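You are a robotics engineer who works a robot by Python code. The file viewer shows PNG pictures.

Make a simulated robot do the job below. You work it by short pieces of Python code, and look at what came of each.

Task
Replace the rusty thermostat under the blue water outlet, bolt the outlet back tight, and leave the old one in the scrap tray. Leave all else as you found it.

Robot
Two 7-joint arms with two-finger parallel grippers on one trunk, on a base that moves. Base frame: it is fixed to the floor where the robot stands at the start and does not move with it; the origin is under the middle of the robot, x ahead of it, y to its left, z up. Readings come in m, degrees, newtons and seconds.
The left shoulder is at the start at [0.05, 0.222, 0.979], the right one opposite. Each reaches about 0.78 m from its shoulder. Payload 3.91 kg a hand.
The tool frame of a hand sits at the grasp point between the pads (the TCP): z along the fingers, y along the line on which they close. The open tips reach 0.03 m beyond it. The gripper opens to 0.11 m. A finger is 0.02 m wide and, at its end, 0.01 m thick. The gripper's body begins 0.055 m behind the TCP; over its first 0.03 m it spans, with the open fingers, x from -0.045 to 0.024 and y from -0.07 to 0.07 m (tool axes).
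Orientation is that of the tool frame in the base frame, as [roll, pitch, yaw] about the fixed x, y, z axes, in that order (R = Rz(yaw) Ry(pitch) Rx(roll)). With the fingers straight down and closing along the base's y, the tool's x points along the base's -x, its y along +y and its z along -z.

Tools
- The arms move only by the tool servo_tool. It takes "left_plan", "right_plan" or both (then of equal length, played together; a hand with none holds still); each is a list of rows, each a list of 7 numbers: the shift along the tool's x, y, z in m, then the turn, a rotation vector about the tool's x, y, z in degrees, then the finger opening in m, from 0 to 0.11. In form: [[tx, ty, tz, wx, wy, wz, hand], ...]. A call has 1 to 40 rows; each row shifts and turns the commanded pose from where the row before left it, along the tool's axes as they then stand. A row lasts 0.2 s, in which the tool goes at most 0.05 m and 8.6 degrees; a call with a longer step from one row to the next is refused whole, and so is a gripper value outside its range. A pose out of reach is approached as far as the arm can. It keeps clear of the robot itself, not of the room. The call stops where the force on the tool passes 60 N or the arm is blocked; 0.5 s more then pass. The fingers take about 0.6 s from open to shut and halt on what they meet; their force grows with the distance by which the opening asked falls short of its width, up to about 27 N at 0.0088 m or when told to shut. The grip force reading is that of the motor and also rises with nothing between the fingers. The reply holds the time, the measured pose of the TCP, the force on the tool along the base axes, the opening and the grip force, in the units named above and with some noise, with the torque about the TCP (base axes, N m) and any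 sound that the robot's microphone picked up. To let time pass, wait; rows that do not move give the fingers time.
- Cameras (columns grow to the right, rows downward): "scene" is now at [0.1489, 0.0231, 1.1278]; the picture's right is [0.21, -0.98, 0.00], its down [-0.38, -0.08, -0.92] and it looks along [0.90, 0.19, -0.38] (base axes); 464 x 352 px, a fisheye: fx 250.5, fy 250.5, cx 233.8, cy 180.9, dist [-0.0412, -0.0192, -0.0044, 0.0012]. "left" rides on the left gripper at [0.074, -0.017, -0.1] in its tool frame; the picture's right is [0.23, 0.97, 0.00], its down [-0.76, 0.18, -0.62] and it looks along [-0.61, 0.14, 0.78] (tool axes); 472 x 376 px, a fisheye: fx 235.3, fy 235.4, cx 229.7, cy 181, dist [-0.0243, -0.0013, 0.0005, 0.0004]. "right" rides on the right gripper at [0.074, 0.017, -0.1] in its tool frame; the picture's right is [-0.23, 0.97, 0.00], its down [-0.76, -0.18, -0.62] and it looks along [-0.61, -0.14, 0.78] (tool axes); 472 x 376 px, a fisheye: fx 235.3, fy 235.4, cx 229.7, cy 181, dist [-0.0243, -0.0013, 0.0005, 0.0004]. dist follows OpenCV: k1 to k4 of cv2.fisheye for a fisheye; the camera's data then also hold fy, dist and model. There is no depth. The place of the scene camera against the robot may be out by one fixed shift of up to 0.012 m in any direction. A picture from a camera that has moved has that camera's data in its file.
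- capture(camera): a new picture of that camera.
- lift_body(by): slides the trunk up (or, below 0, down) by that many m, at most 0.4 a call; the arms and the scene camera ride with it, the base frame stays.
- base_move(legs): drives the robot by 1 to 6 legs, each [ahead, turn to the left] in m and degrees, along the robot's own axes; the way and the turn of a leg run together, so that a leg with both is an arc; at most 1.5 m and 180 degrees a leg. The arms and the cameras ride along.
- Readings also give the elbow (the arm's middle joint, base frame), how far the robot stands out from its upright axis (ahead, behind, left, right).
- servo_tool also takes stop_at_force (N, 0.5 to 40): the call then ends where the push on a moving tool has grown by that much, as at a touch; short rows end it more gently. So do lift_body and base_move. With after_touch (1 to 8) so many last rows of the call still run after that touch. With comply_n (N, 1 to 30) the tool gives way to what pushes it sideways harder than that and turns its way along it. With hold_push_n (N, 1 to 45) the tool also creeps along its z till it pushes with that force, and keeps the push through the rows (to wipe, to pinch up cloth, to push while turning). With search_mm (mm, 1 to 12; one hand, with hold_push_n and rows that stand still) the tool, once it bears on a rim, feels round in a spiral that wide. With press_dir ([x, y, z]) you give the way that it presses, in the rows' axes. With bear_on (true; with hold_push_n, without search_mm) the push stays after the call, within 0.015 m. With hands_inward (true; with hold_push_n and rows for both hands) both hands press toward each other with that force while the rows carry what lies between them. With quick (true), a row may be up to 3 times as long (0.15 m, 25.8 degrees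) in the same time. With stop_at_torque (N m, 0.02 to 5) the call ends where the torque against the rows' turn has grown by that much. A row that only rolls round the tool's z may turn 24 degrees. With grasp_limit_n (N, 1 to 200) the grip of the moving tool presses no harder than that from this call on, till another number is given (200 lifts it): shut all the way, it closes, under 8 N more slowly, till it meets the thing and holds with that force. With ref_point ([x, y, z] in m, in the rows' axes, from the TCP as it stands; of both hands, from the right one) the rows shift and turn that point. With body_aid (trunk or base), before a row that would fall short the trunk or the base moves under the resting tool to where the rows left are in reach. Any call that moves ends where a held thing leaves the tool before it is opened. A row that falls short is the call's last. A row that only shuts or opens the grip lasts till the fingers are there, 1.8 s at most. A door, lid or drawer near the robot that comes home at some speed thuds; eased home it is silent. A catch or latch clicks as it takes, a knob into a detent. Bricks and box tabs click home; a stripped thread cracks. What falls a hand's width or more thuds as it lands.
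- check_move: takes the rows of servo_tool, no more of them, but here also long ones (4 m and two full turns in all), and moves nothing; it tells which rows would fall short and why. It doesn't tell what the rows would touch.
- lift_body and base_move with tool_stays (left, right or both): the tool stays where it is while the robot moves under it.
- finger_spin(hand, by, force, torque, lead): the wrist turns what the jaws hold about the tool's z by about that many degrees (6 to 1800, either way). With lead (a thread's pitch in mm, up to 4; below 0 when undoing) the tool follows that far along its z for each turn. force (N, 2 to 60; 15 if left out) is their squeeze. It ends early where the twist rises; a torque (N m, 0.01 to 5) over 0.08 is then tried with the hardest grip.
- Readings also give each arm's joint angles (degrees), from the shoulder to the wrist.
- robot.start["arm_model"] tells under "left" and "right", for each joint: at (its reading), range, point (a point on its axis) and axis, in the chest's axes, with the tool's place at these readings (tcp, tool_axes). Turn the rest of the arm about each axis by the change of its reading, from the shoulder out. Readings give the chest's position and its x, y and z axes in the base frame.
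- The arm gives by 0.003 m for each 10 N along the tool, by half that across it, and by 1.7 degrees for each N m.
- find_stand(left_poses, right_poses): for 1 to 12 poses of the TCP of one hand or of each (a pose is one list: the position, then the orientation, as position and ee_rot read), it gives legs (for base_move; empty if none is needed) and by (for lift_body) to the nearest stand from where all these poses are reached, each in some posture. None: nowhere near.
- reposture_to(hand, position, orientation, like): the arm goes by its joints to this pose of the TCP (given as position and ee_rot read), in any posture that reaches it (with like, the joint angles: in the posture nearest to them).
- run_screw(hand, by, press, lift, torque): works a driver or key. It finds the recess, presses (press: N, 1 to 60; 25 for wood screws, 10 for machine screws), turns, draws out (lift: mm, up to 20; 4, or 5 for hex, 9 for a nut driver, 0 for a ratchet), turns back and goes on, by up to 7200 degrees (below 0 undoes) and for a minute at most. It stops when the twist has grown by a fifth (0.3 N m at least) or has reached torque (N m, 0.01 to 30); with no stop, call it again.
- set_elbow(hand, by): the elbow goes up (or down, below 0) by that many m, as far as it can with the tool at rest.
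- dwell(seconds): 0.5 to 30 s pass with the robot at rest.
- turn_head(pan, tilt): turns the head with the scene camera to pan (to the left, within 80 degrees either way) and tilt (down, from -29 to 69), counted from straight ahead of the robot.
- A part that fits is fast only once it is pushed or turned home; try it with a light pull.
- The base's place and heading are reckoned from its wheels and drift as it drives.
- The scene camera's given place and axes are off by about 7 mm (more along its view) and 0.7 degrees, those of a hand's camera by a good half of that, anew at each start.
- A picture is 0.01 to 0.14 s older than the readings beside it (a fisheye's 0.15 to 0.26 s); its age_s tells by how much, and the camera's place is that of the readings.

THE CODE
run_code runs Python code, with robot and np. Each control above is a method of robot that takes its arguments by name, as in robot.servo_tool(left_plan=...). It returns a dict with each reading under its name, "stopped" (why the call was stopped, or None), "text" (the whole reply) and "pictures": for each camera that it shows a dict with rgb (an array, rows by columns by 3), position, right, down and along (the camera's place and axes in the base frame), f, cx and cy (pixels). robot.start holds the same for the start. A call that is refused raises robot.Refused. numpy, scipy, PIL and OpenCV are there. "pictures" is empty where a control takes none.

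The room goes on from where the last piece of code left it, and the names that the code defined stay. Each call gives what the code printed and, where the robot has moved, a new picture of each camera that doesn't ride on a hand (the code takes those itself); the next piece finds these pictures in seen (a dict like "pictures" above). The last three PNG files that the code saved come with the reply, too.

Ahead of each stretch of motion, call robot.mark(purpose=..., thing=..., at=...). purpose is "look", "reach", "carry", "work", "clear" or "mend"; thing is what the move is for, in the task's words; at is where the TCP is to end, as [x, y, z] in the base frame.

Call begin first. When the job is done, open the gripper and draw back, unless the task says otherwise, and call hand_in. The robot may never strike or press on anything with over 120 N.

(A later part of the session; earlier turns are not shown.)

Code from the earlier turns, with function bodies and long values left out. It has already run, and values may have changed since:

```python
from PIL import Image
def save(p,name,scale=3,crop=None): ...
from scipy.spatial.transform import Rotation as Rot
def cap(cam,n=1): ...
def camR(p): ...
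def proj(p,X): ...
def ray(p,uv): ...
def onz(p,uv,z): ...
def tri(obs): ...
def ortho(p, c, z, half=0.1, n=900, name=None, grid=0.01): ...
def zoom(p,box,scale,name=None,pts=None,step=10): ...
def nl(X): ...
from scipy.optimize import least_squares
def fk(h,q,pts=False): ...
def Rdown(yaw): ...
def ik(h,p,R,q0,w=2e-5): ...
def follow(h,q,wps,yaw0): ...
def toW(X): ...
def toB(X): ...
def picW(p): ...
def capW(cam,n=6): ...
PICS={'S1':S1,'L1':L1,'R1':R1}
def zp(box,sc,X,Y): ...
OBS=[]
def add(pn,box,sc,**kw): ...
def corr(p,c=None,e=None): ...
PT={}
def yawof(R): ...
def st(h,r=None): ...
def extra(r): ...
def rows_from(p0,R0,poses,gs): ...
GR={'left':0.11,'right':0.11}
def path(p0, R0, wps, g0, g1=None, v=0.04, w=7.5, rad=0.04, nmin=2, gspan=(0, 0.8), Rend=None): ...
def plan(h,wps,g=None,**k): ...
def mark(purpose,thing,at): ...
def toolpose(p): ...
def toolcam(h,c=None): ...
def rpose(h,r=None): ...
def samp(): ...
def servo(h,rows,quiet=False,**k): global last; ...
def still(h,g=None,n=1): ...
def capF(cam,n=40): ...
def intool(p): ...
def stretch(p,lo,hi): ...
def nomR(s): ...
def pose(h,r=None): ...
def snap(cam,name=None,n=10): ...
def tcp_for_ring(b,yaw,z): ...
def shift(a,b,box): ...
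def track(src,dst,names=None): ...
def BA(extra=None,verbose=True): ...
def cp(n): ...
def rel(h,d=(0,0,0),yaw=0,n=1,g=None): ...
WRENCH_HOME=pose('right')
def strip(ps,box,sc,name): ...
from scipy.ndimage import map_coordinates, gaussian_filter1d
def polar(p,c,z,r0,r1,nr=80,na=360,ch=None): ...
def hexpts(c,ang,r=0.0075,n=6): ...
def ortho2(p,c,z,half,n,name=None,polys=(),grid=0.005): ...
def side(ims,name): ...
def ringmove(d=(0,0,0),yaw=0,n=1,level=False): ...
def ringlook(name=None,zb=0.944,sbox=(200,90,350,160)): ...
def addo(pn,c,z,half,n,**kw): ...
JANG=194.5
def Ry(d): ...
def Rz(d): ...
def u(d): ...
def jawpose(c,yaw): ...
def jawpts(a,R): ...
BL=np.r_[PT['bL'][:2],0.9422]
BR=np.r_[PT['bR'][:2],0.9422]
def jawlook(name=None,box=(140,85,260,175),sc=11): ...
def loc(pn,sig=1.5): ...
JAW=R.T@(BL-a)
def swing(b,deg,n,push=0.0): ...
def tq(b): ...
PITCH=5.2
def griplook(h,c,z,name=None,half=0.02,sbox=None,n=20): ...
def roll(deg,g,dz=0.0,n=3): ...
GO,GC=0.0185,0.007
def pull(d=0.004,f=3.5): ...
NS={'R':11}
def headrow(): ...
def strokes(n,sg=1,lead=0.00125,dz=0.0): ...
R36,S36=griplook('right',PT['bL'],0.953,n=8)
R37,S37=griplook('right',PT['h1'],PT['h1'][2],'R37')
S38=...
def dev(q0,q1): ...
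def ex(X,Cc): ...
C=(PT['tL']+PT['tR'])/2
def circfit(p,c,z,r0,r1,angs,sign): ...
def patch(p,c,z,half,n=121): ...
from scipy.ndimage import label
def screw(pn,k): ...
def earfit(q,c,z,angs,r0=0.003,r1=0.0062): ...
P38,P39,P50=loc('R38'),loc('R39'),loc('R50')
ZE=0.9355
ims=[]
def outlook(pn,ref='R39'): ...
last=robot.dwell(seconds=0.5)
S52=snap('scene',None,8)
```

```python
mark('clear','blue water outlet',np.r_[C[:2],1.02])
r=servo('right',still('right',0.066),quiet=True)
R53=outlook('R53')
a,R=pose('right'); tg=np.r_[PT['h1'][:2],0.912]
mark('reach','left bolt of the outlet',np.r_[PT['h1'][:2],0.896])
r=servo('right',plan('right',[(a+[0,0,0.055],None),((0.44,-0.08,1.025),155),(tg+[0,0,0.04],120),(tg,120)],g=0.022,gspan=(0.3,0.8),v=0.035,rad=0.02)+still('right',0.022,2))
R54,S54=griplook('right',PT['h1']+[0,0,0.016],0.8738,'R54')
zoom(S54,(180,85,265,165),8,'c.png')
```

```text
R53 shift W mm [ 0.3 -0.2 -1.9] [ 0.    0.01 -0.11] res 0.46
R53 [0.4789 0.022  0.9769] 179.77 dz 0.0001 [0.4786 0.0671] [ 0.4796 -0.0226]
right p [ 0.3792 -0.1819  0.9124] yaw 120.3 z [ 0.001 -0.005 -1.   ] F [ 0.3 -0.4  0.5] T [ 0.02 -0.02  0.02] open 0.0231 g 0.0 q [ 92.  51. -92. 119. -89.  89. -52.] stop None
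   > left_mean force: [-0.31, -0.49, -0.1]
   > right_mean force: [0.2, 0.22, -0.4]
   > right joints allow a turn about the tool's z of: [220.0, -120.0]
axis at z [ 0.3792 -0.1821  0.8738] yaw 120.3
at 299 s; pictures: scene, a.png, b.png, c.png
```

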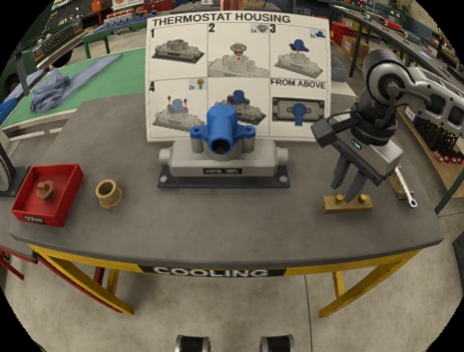

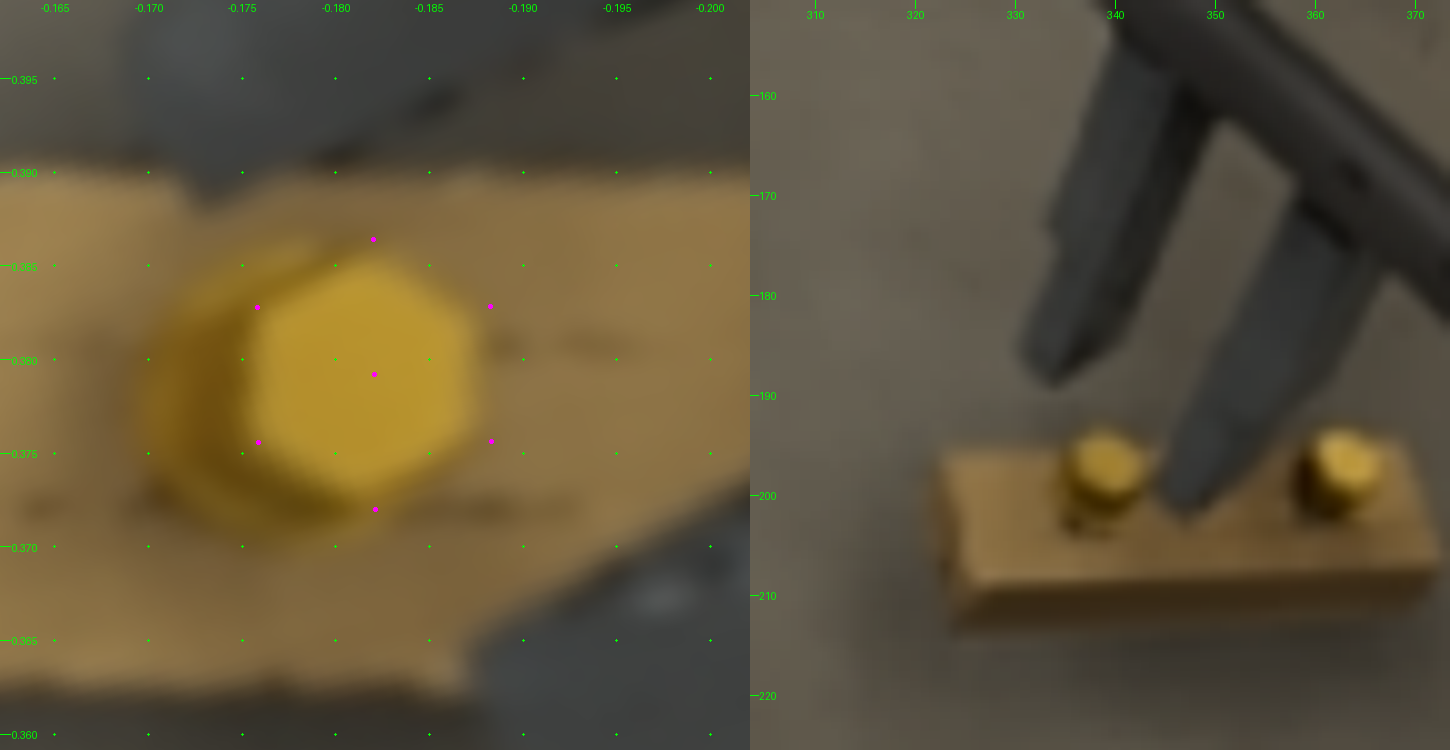

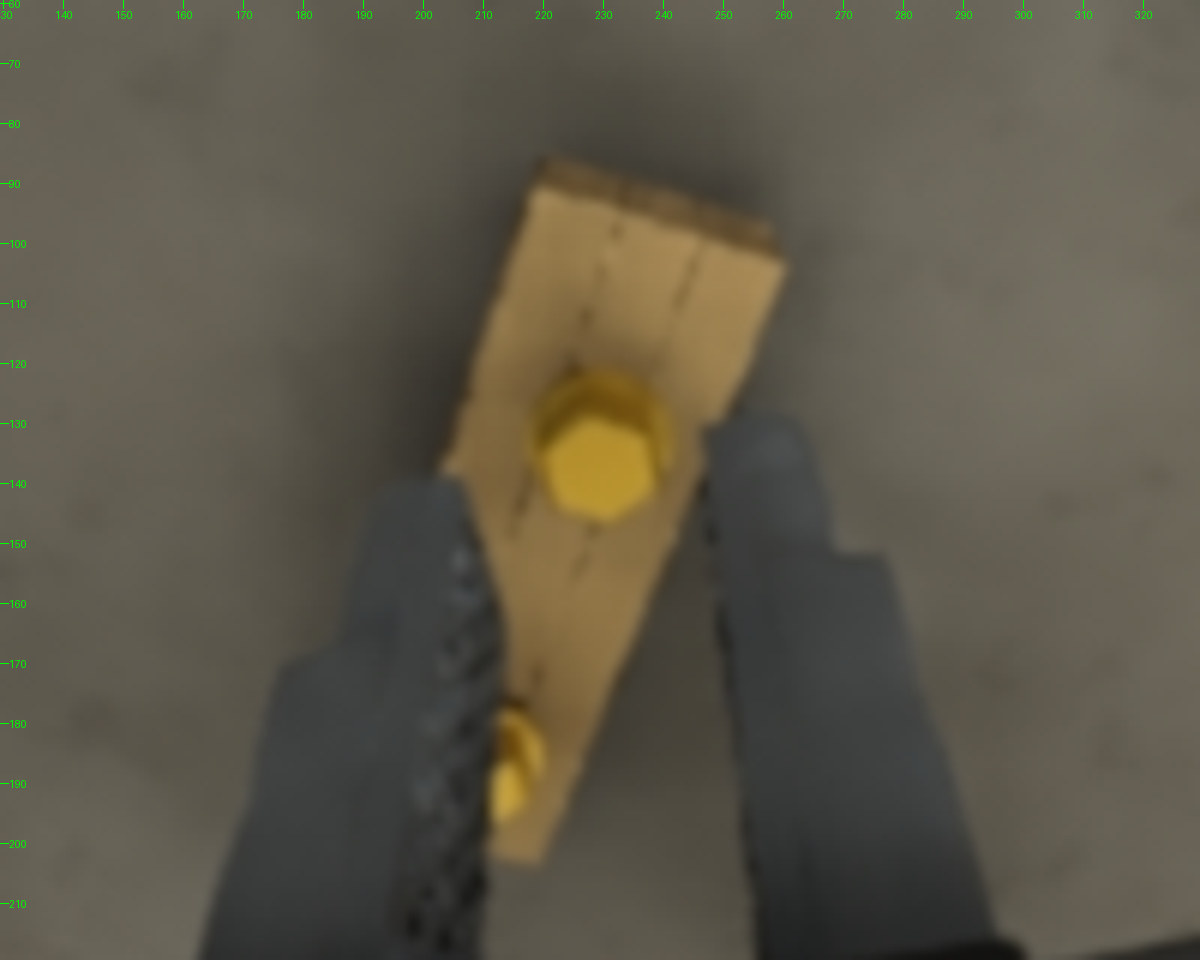

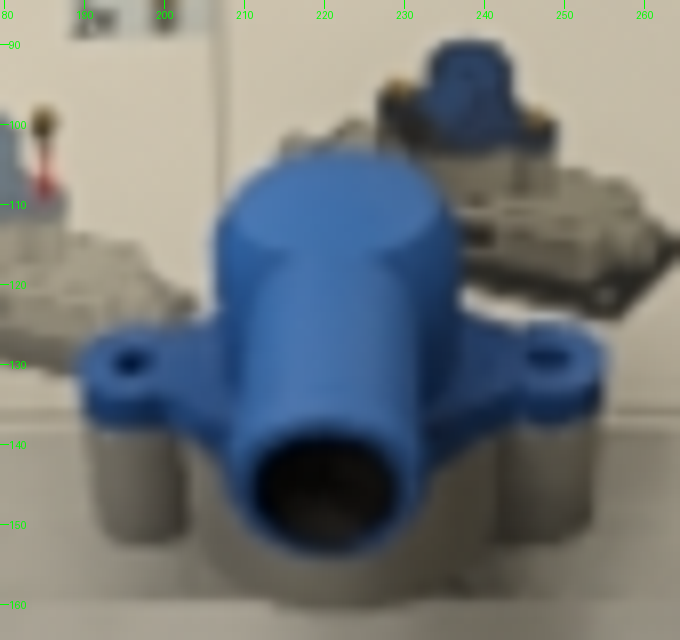

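```python
r=servo('right',rel('right',(0,0.0003,-0.0162),n=4),stop_at_force=4)
r=servo('right',still('right',GC),grasp_limit_n=200)
a,R=pose('right'); tg=np.r_[PT['tL'][:2],0.992]
mark('carry','left bolt of the outlet',np.r_[PT['tL'][:2],0.974])
r=servo('right',plan('right',[(a+[0,0,0.05],None),((0.43,-0.05,1.036),None),((tg[0],tg[1],1.04),120),(tg,120)],v=0.028,rad=0.02)+still('right',None,2))
R55,S55=griplook('right',PT['bL'],ZE,'R55')
side([zoom(R37,(195,105,265,170),10),zoom(R55,(195,105,265,170),10)],'b.png')
```

```text
right p [ 0.3788 -0.1838  0.8965] yaw 120.2 z [ 0.001 -0.006 -1.   ] F [ 0.1 -0.4  0.2] T [ 0.02 -0.02 -0.02] open 0.0231 g 0.1 q [ 90.  51. -93. 119. -92.  87. -52.] stop None
   > right joints allow a turn about the tool's z of: [220.0, -120.0]
right p [ 0.3788 -0.1837  0.8965] yaw 120.2 z [ 0.001 -0.006 -1.   ] F [-0.2 -0.2  0.1] T [0.   0.01 0.  ] open 0.0123 g 15.8 q [ 90.  51. -93. 119. -92.  87. -52.] stop None
   > left_mean force: [0.28, 0.45, -0.29]
   > right_mean force: [-0.21, -0.26, -0.07]
   > right joints allow a turn about the tool's z of: [220.0, -120.0]
right p [0.479  0.0682 0.9925] yaw 119.6 z [-0.005  0.009 -1.   ] F [-0.  -0.9  0.3] T [0.   0.01 0.  ] open 0.0123 g 16.1 q [100.  -3. -89.  61. -81.  95. -55.] stop None
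   > left_mean force: [-0.06, -0.1, 0.39]
   > right_mean force: [0.15, 0.05, -0.03]
   > right joints allow a turn about the tool's z of: [230.0, -110.0]
axis at z [0.4787 0.0688 0.9355] yaw 119.6
at 305 s; pictures: scene, a.png, b.png
```

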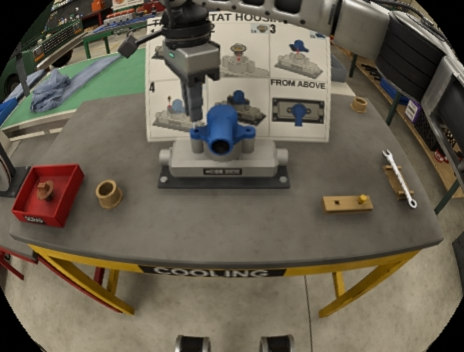

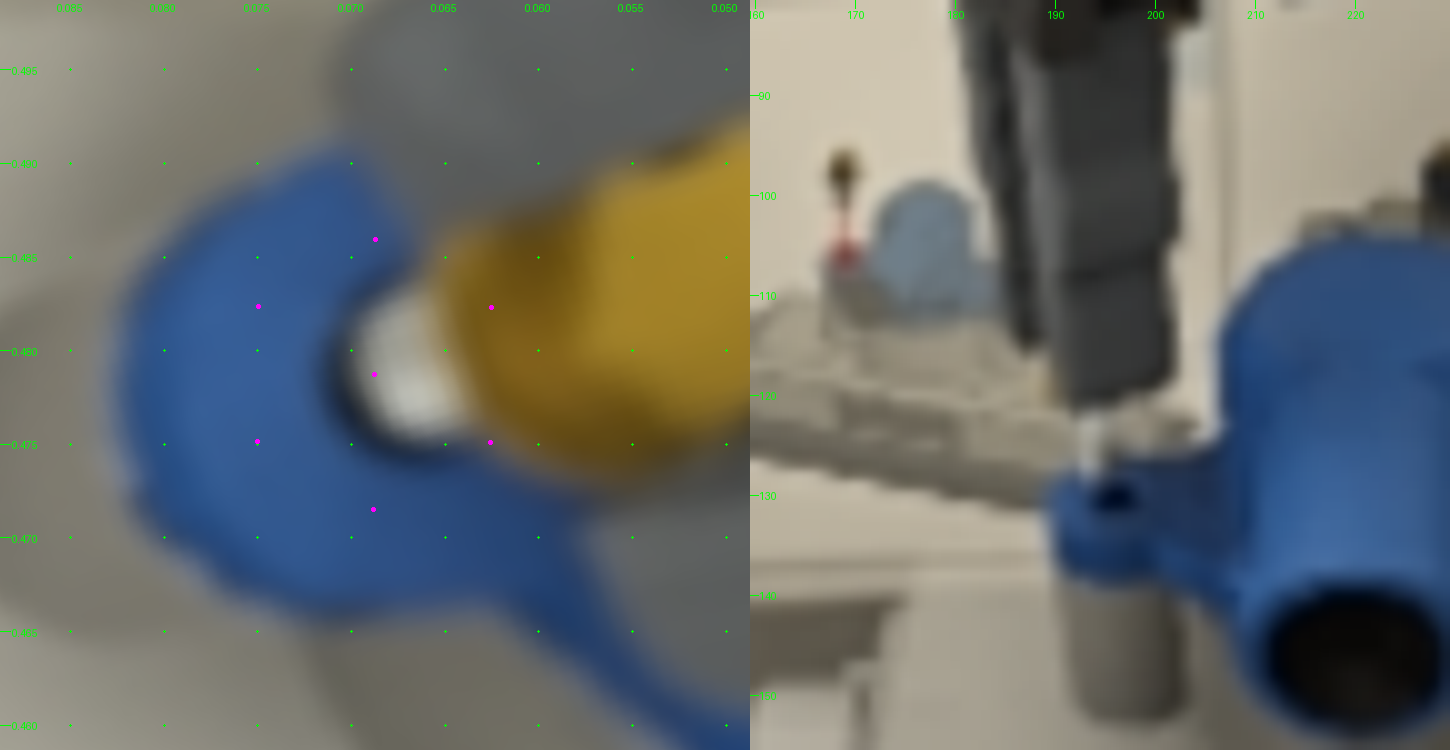

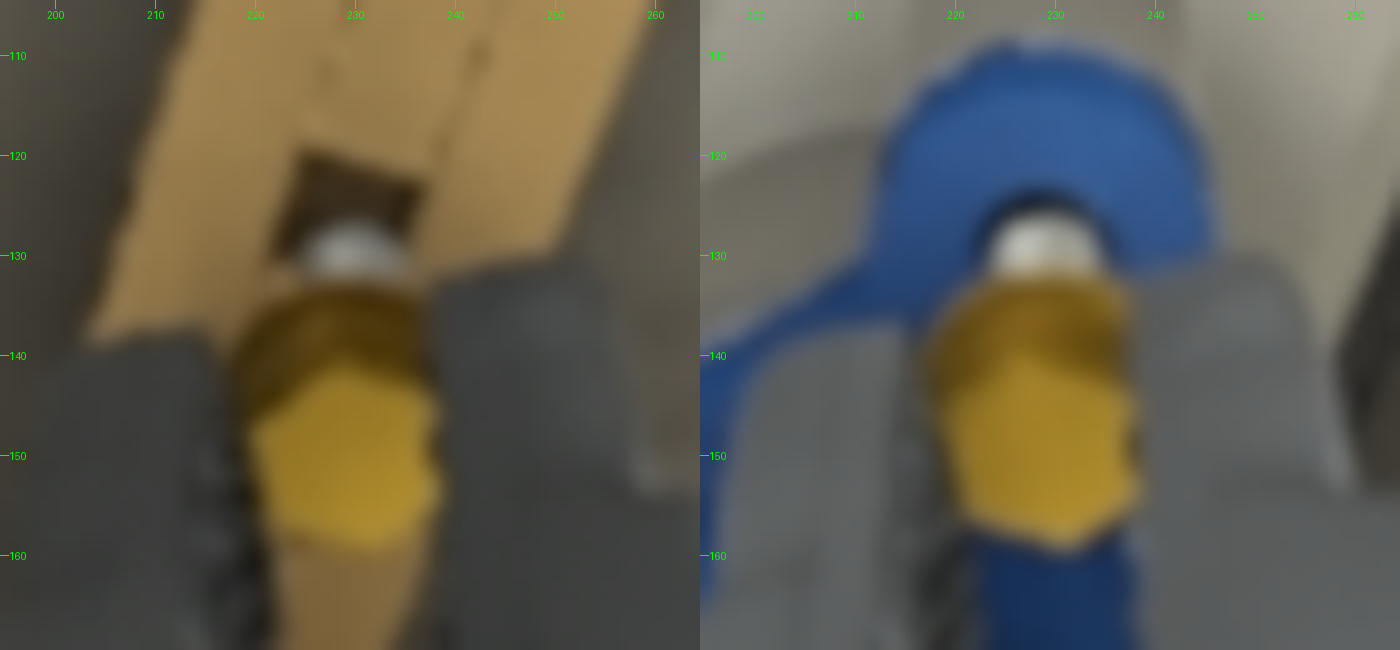

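```python
def tipmove(d,n=2,L=0.05):
    a,R=pose('right'); c=a+R[:,2]*L; tilt=Rot.from_matrix(Rdown(yawof(R))@R.T).as_rotvec()*0.7; out=[]
    for t in np.arange(1,n+1)/n:
        Q=Rot.from_rotvec(tilt*t).as_matrix()@R; out.append((c+np.array(d)*t-Q[:,2]*L,Q))
    return rows_from(a,R,out,[GR['right']]*n)
r=servo('right',tipmove((0.0001,-0.0019,-0.0045))+still('right',None,2),stop_at_force=2.5)
R56,S56=griplook('right',PT['bL'],ZE)
```

```text
right p [0.4787 0.0664 0.9879] yaw 119.7 z [ 0.004 -0.    -1.   ] F [-0.7 -0.5  0.1] T [0.03 0.01 0.  ] open 0.0123 g 16.3 q [ 99.  -3. -89.  62. -82.  95. -54.] stop None
   > left_mean force: [-0.03, 0.07, -0.67]
   > right_mean force: [0.03, 0.06, 0.17]
   > right joints allow a turn about the tool's z of: [230.0, -110.0]
axis at z [0.4789 0.0664 0.9355] yaw 119.7
at 306 s; pictures: scene, a.png, b.png
```

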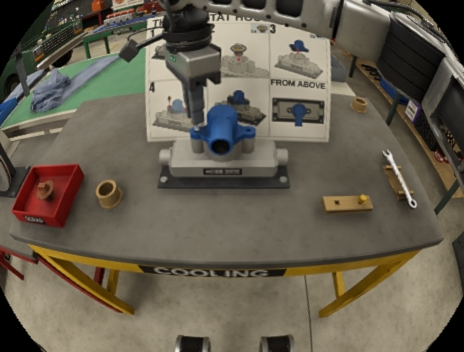

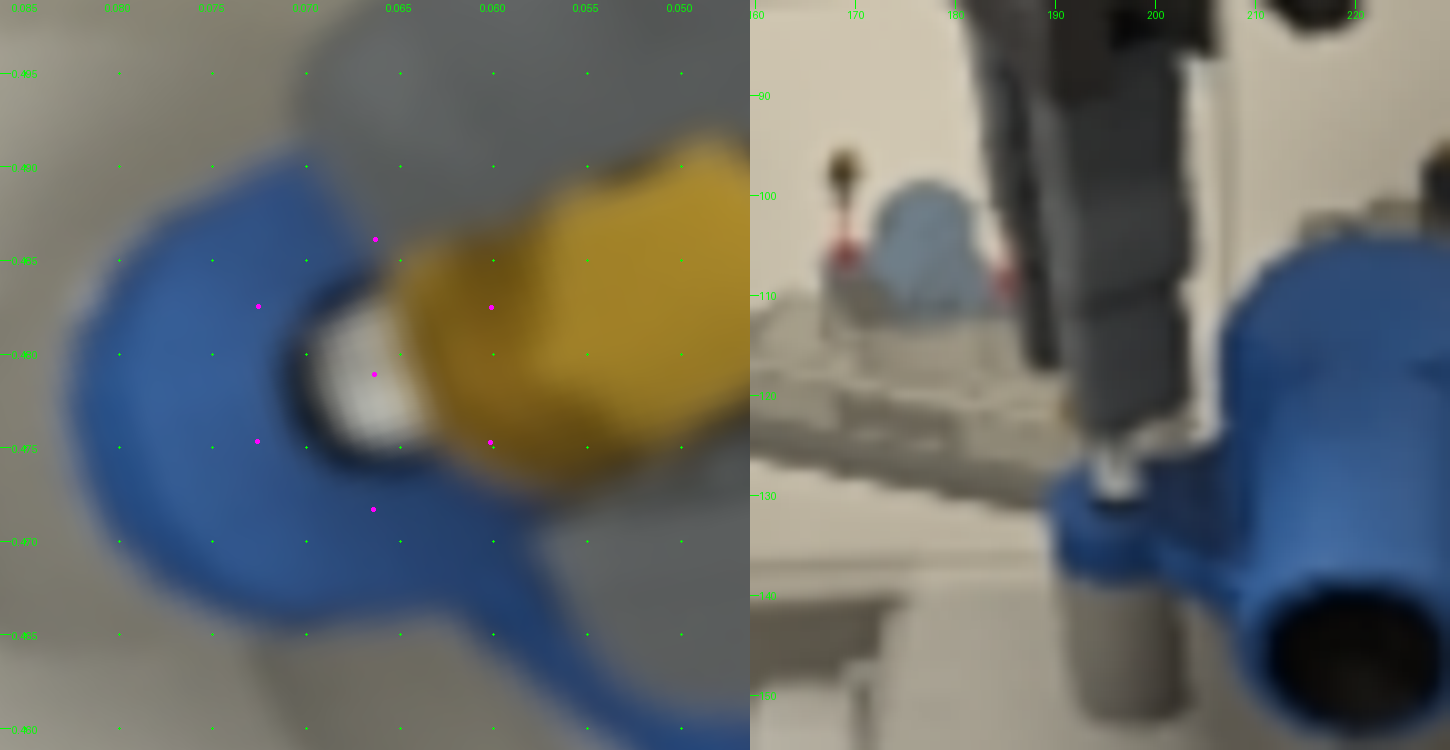

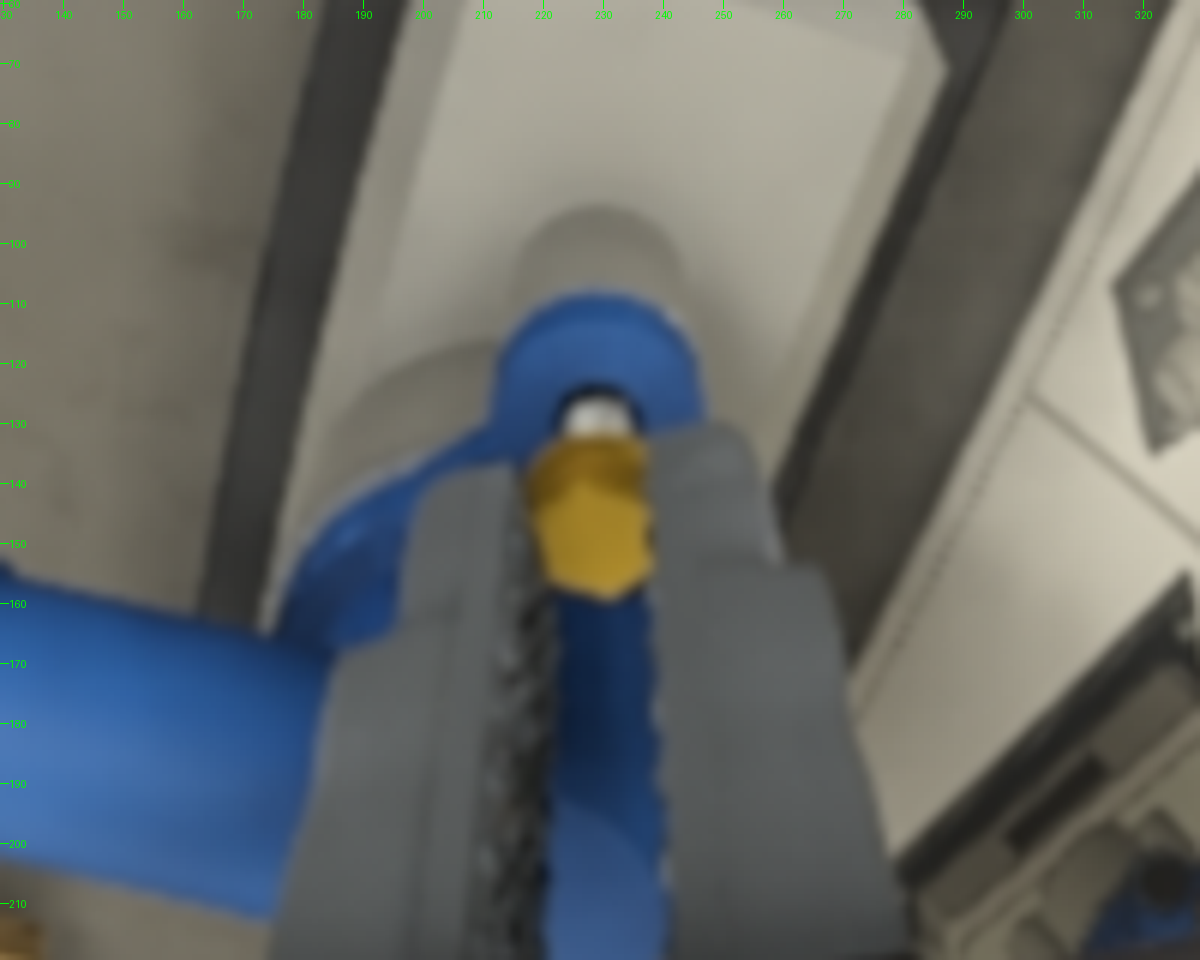

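```python
r=servo('right',rel('right',(0,0,-0.018),n=12),stop_at_force=3)
R57,S57=griplook('right',PT['bL'],ZE,n=10)
side([zoom(R36,(195,100,265,170),10),zoom(R57,(195,100,265,170),10)],'b.png')
```

```text
right p [0.4788 0.0675 0.9743] yaw 119.7 z [ 0.004  0.001 -1.   ] F [-0.4  0.6  0.6] T [-0.01  0.   -0.03] open 0.0123 g 16.8 q [ 98.  -3. -90.  63. -83.  93. -54.] stop stopped in row 12 (right hand): the force on the tool changed by as much as was asked; the commanded pose now lies on the row's line, as far along as the tool got
   > right joints allow a turn about the tool's z of: [230.0, -110.0]
   > stopped in row 12 (right hand): the force on the tool changed by as much as was asked; the commanded pose now lies on the row's line, as far along as the tool got
axis at z [0.479  0.0676 0.9355] yaw 119.7
at 309 s; pictures: scene, a.png, b.png
```

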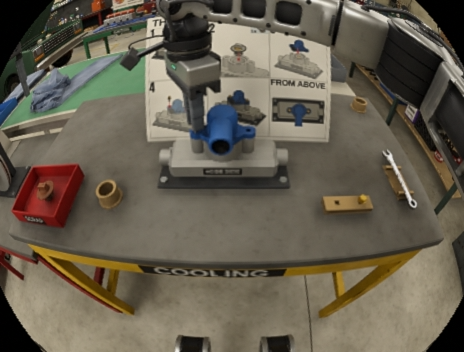

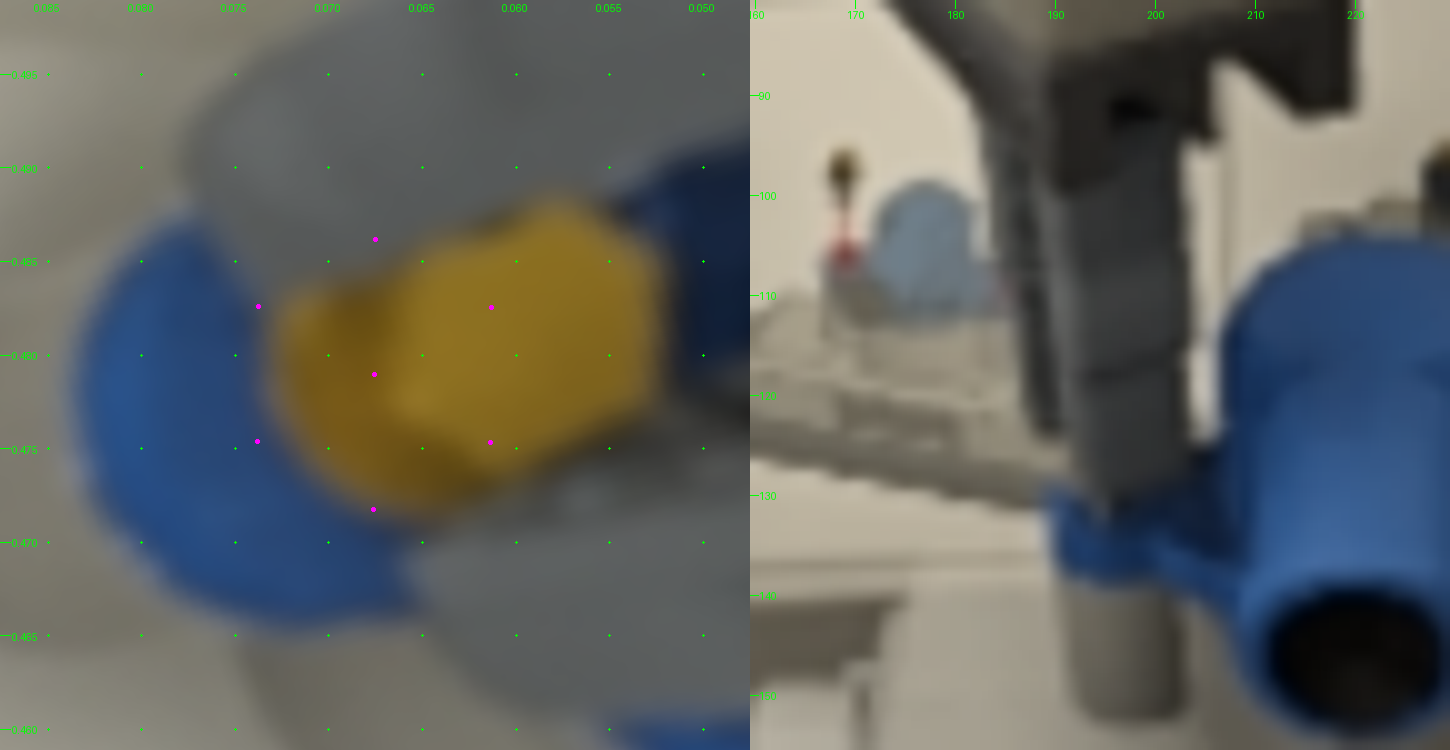

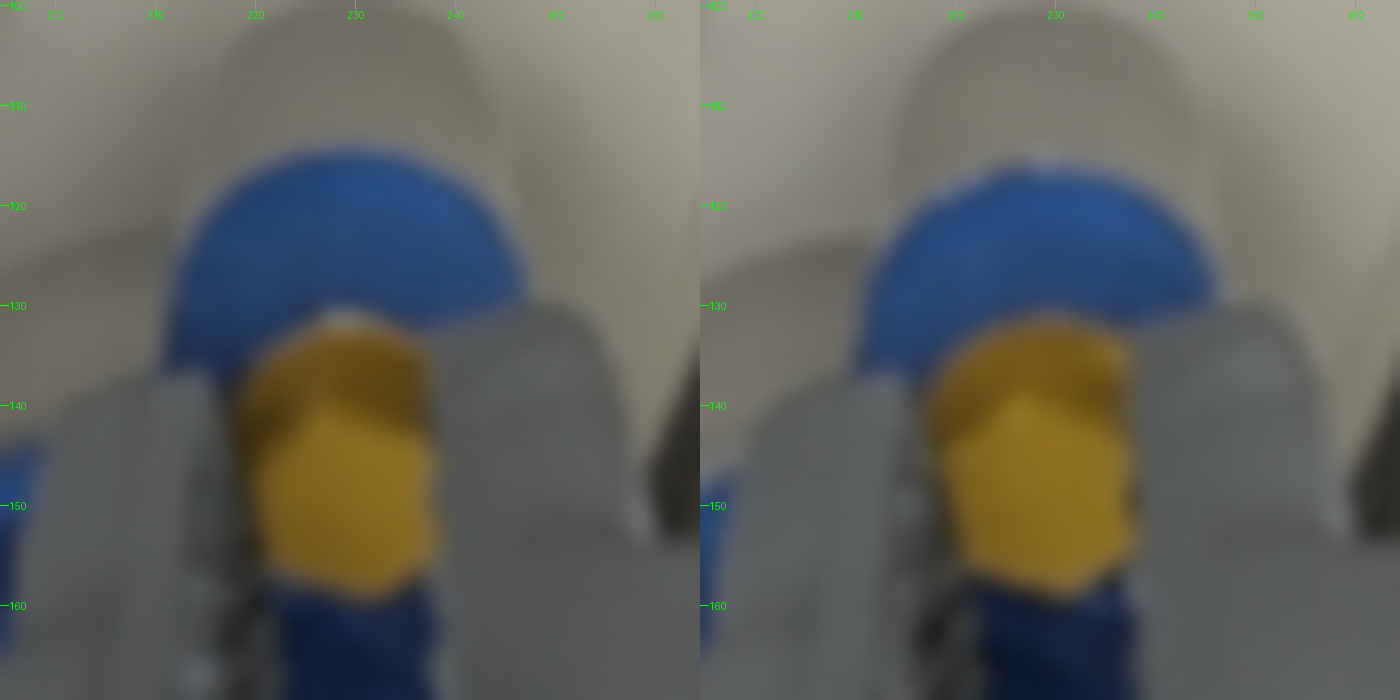

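```python
mark('work','left bolt of the outlet',np.r_[PT['tL'][:2],0.967])
r=servo('right',roll(-60,GC,-0.0012)); NS['Lin']=1
r=servo('right',strokes(5,-1,dz=-0.0005)); NS['Lin']+=5; print(headrow())
free=pull(0.004,3)
R58,S58=griplook('right',PT['bL'],0.949,n=10)
```

```text
right p [0.4789 0.0673 0.9746] yaw 59.8 z [-0.005 -0.002 -1.   ] F [-2.8  0.1  2.3] T [0.   0.03 0.01] open 0.0122 g 16.0 q [ 99.  -3. -92.  62. -81.  92.   5.] stop None
   > right joints allow a turn about the tool's z of: [170.0, -170.0]
right p [0.4794 0.0682 0.9701] yaw 59.7 z [-0.005 -0.003 -1.   ] F [-3.  -0.3  0. ] T [0.02 0.12 0.  ] open 0.0123 g 16.2 q [ 99.  -3. -92.  62. -81.  92.   6.] stop None
   > right joints allow a turn about the tool's z of: [170.0, -170.0]
158
pull z 0.9701 -> 0.9698 0.0123 [0.2, -1.3, 0.2] stopped in row 4 (right hand): the force on the tool changed by as much as was asked; the commanded pose now lies on the row's line, as far along as the tool got
axis at z [0.4786 0.0676 0.949 ] yaw 59.7
at 323 s; pictures: scene, a.png, b.png
```

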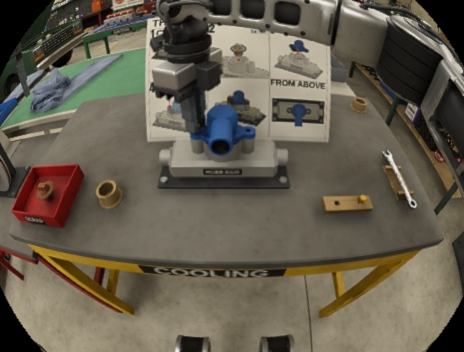

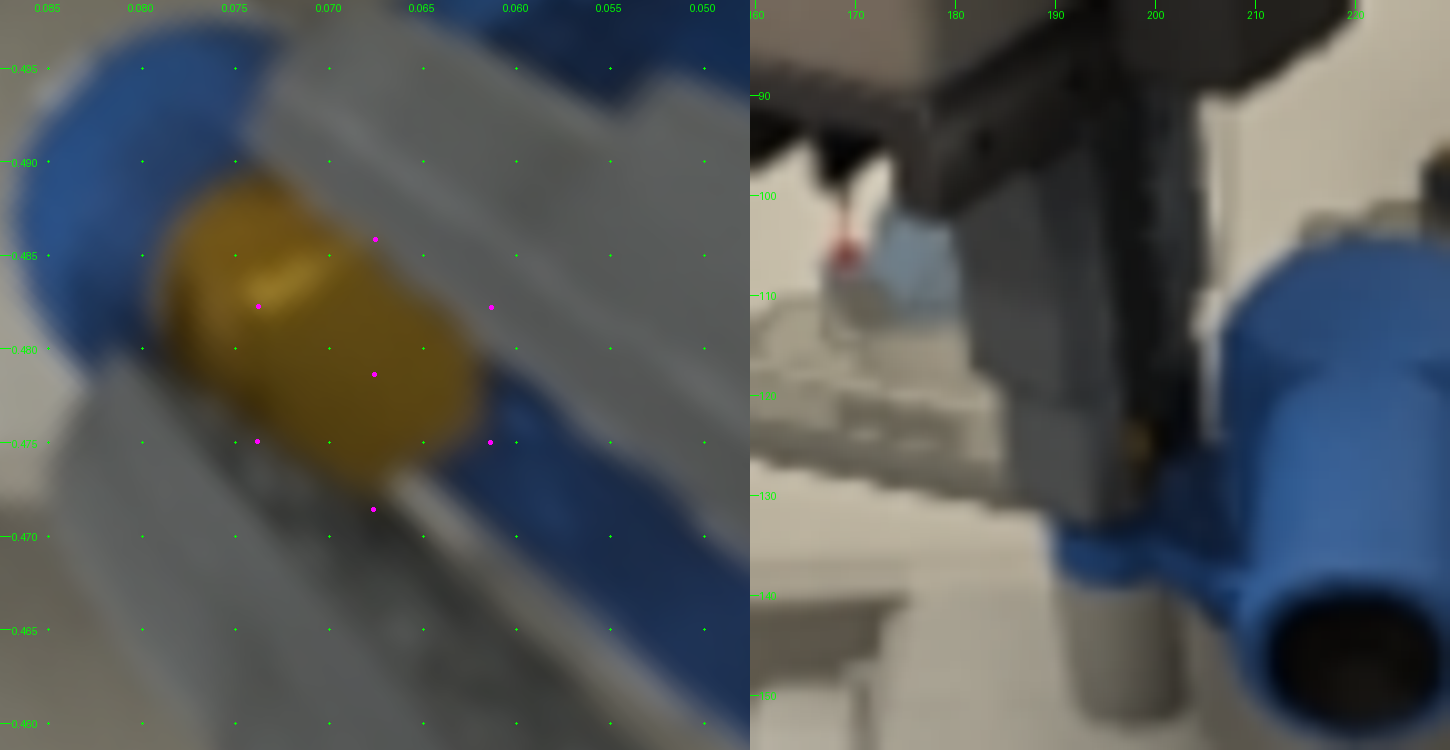

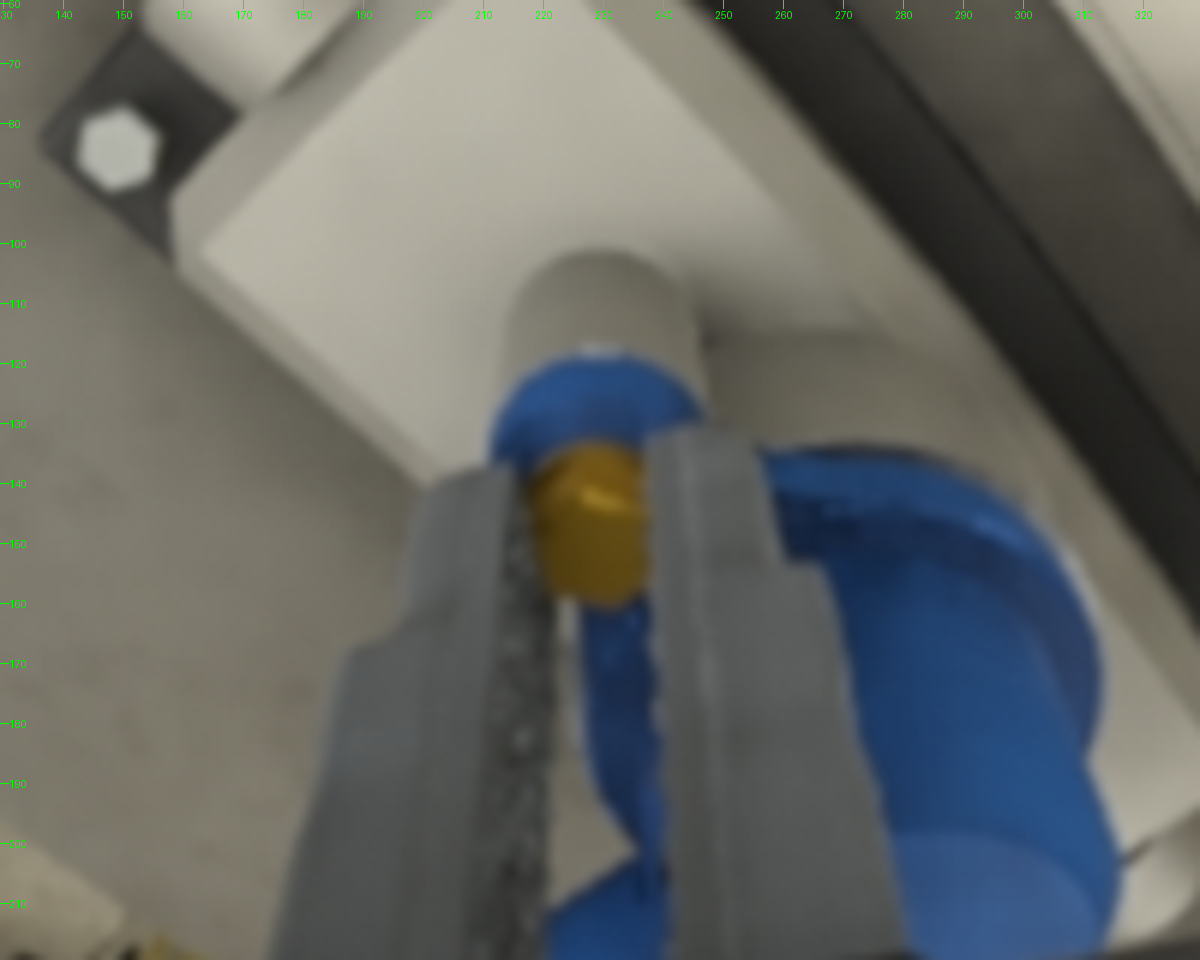

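```python
for n,dz in ((5,0.0005),(5,0),(3,0)):
    r=servo('right',strokes(n,-1,dz=dz)); NS['Lin']+=n; hr=headrow(); print(NS,hr)
    if r['stopped'] or abs(r['right_opening']-0.0122)>0.0006: break
else:
    for i in range(8):
        r=servo('right',still('right',GO)+roll(60,GO)+still('right',GC),quiet=True)
        r=servo('right',roll(-60,GC,-0.0002,n=6),stop_at_torque=0.13); NS['Lin']+=1
        if r['stopped'] or abs(r['right_opening']-0.0122)>0.0005: break
print(NS)
R59,S59=griplook('right',PT['bL'],0.9445,n=10)
```

```text
right p [0.4787 0.0675 0.9695] yaw 59.9 z [-0.001 -0.002 -1.   ] F [-2.6 -0.7 -0.4] T [ 0.    0.06 -0.02] open 0.0123 g 15.5 q [ 98.  -3. -90.  62. -83.  93.   6.] stop None
   > right joints allow a turn about the tool's z of: [170.0, -170.0]
{'R': 26, 'L': 24, 'Lin': 11} 157
right p [0.4799 0.0663 0.9689] yaw 59.6 z [-0.005  0.    -1.   ] F [-2.7  0.2 -0.2] T [0.03 0.02 0.01] open 0.0123 g 16.1 q [ 98.  -3. -90.  62. -82.  93.   6.] stop None
   > right joints allow a turn about the tool's z of: [170.0, -170.0]
{'R': 26, 'L': 24, 'Lin': 16} 158
right p [0.4786 0.0664 0.9665] yaw 59.8 z [-0.001 -0.002 -1.   ] F [-2.8 -0.6  0.9] T [-0.01  0.05  0.  ] open 0.0123 g 15.7 q [ 98.  -3. -92.  63. -82.  92.   6.] stop None
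   > right joints allow a turn about the tool's z of: [170.0, -170.0]
{'R': 26, 'L': 24, 'Lin': 19} 157
right p [0.4789 0.0675 0.9663] yaw 60.0 z [-0.001 -0.006 -1.   ] F [-2.1  0.  -0.6] T [-0.03  0.11  0.04] open 0.0123 g 15.7 q [ 98.  -3. -91.  63. -82.  92.   6.] stop None
   > right joints allow a turn about the tool's z of: [170.0, -170.0]
right p [0.4789 0.0676 0.9672] yaw 59.8 z [ 0. -0. -1.] F [-2.4  0.2 -0.2] T [0.03 0.11 0.07] open 0.0123 g 16.0 q [ 98.  -3. -91.  63. -83.  92.   6.] stop None
   > right joints allow a turn about the tool's z of: [170.0, -170.0]
right p [0.4783 0.0676 0.9673] yaw 59.7 z [ 0.    -0.003 -1.   ] F [-2.  -0.4  0.2] T [0.   0.12 0.04] open 0.0123 g 16.6 q [ 98.  -3. -91.  63. -83.  93.   6.] stop None
   > right joints allow a turn about the tool's z of: [170.0, -170.0]
right p [0.4792 0.0675 0.9674] yaw 59.6 z [-0.004 -0.003 -1.   ] F [-2.9 -0.2  0.6] T [-0.05  0.07  0.04] open 0.0123 g 16.3 q [ 97.  -3. -90.  63. -83.  93.   6.] stop None
   > right joints allow a turn about the tool's z of: [170.0, -170.0]
right p [0.4787 0.0673 0.9671] yaw 59.8 z [-0.006 -0.004 -1.   ] F [-2.4 -0.3 -0.3] T [-0.01  0.07  0.1 ] open 0.0123 g 15.9 q [ 97.  -3. -90.  62. -83.  93.   6.] stop None
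   > right joints allow a turn about the tool's z of: [170.0, -170.0]
right p [0.4791 0.0676 0.9669] yaw 59.7 z [ 0.001  0.004 -1.   ] F [-2.   0.3  0.2] T [ 0.02  0.02 -0.05] open 0.0125 g 14.7 q [ 98.  -3. -92.  63. -82.  92.   6.] stop None
   > right joints allow a turn about the tool's z of: [170.0, -170.0]
right p [0.4785 0.0667 0.9673] yaw 109.1 z [-0.001 -0.002 -1.   ] F [-0.9  1.6  0.7] T [-0.06 -0.01  0.11] open 0.0123 g 14.4 q [ 97.  -3. -90.  63. -83.  93. -43.] stop stopped in row 3 (right hand): the torque grew by the amount asked; the commanded pose is now the measured one
   > right joints allow a turn about the tool's z of: [220.0, -120.0]
   > stopped in row 3 (right hand): the torque grew by the amount asked; the commanded pose is now the measured one
{'R': 26, 'L': 24, 'Lin': 26}
axis at z [0.4785 0.0667 0.9445] yaw 109.1
at 381 s; pictures: scene, a.png, b.png
```

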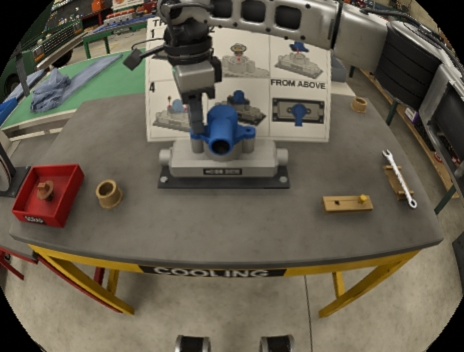

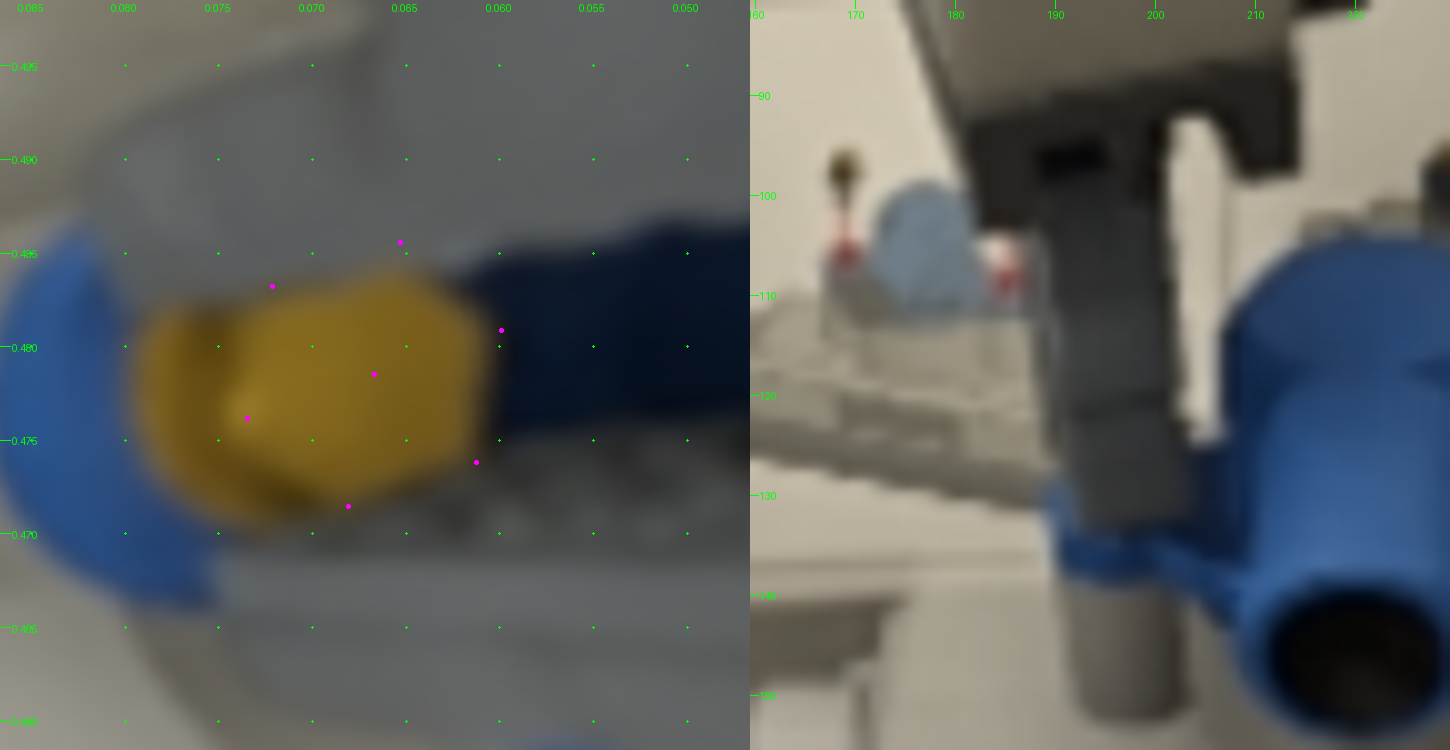

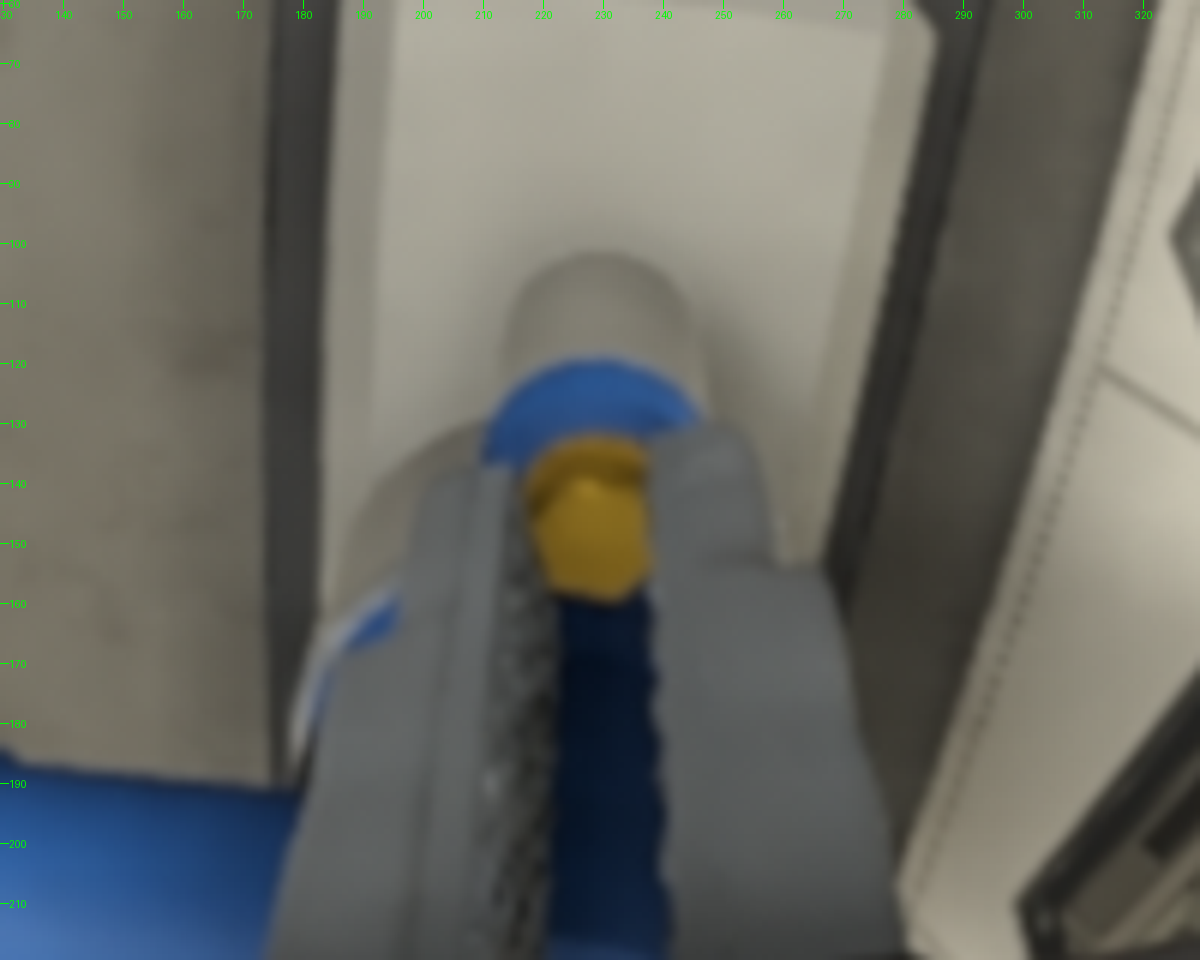

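```python
import inspect
print(pose('right'), GR, PT)
print(BL,BR,WRENCH_HOME,JAW,JANG,PITCH)
```

```text
(array([0.4785, 0.0667, 0.9673]), array([[-0.3271,  0.945 , -0.0013],
       [ 0.945 ,  0.3271, -0.0024],
       [-0.0018, -0.002 , -1.    ]])) {'left': 0.08, 'right': 0.007} {'bL': array([0.4793, 0.0677, 0.9441]), 'bR': array([ 0.4787, -0.0226,  0.9441]), 'br': array([0.4   , 0.2425, 0.8915]), 'dome': array([0.4804, 0.0221, 0.9726]), 'h1': array([ 0.379 , -0.1821,  0.8568]), 'h2': array([ 0.3785, -0.2322,  0.8568]), 'jaw': array([ 0.5067, -0.3691,  0.8596]), 'kFL': array([ 0.3933, -0.1567,  0.858 ]), 'kFR': array([ 0.3936, -0.2576,  0.8568]), 'kNL': array([ 0.3622, -0.1553,  0.8588]), 'kNR': array([ 0.3631, -0.2574,  0.8569]), 'pBL': array([0.5218, 0.1345, 0.8552]), 'pBR': array([ 0.521 , -0.0893,  0.855 ]), 'pFL': array([0.4375, 0.1348, 0.8556]), 'pFR': array([ 0.4368, -0.0891,  0.8552]), 'postL': array([0.561 , 0.202 , 0.8475]), 'postR': array([ 0.5611, -0.2187,  0.8459]), 'ring': array([ 0.3616, -0.3672,  0.8609]), 'th': array([0.3997, 0.2423, 0.874 ]), 'nL': array([ 0.3709, -0.3731,  0.862 ]), 'nR': array([ 0.3711, -0.3616,  0.8602]), 'wA': array([ 0.3877, -0.3926,  0.8435]), 'wB': array([ 0.3882, -0.3421,  0.8432]), 'wC': array([ 0.3963, -0.3928,  0.8539]), 'wD': array([ 0.3964, -0.3424,  0.8536]), 'wE': array([ 0.4033, -0.392 ,  0.8555]), 'wF': array([ 0.4038, -0.3426,  0.8536]), 'wG': array([ 0.4809, -0.3935,  0.8538]), 'jaw2': array([ 0.546 , -0.3149,  0.8433]), 'q1': array([ 0.5843, -0.1959,  0.8902]), 'q2': array([ 0.6054, -0.1964,  0.9243]), 'q3': array([ 0.5852, -0.0876,  0.8898]), 'q4': array([ 0.6053, -0.0875,  0.9253]), 'qL': array([ 0.5958, -0.1196,  0.9063]), 'qR': array([ 0.5947, -0.1643,  0.907 ]), 'ring2': array([ 0.4005, -0.2934,  0.8493]), 'oL':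 array([0.4782, 0.067 , 0.9371]), 'oR': array([ 0.478 , -0.022 ,  0.9365]), 'tR': array([ 0.4787, -0.0226,  0.9258]), 'tL': array([0.4793, 0.0677, 0.9257])}
[0.479  0.0679 0.9422] [ 0.4786 -0.0224  0.9422] (array([ 0.4389, -0.3678,  0.8742]), array([[-0.9999,  0.0124, -0.0025],
       [ 0.0124,  0.9999, -0.002 ],
       [ 0.0025, -0.002 , -1.    ]])) [-0.0722  0.0028  0.0215] 194.5 5.2
at 381 s; pictures: none, as the robot has not moved
```

```python
mark('clear','left bolt',(0.4785,0.0667,0.99))
r=servo('right',still('right',0.021)+rel('right',(0,0,0.022),n=2,g=0.021)+still('right',0.021,1))
p,s=griplook('right',PT['bL'],0.944,'seatL')
```

```text
right p [0.4788 0.0665 0.9888] yaw 109.1 z [-0.001 -0.001 -1.   ] F [ 0.1  0.7 -0.1] T [ 0.01 -0.    0.02] open 0.0212 g 0.0 q [ 99.  -3. -89.  61. -82.  95. -44.] stop None
   > right joints allow a turn about the tool's z of: [220.0, -120.0]
axis at z [0.4787 0.0664 0.944 ] yaw 109.1
at 382 s; pictures: scene, a.png, b.png
```

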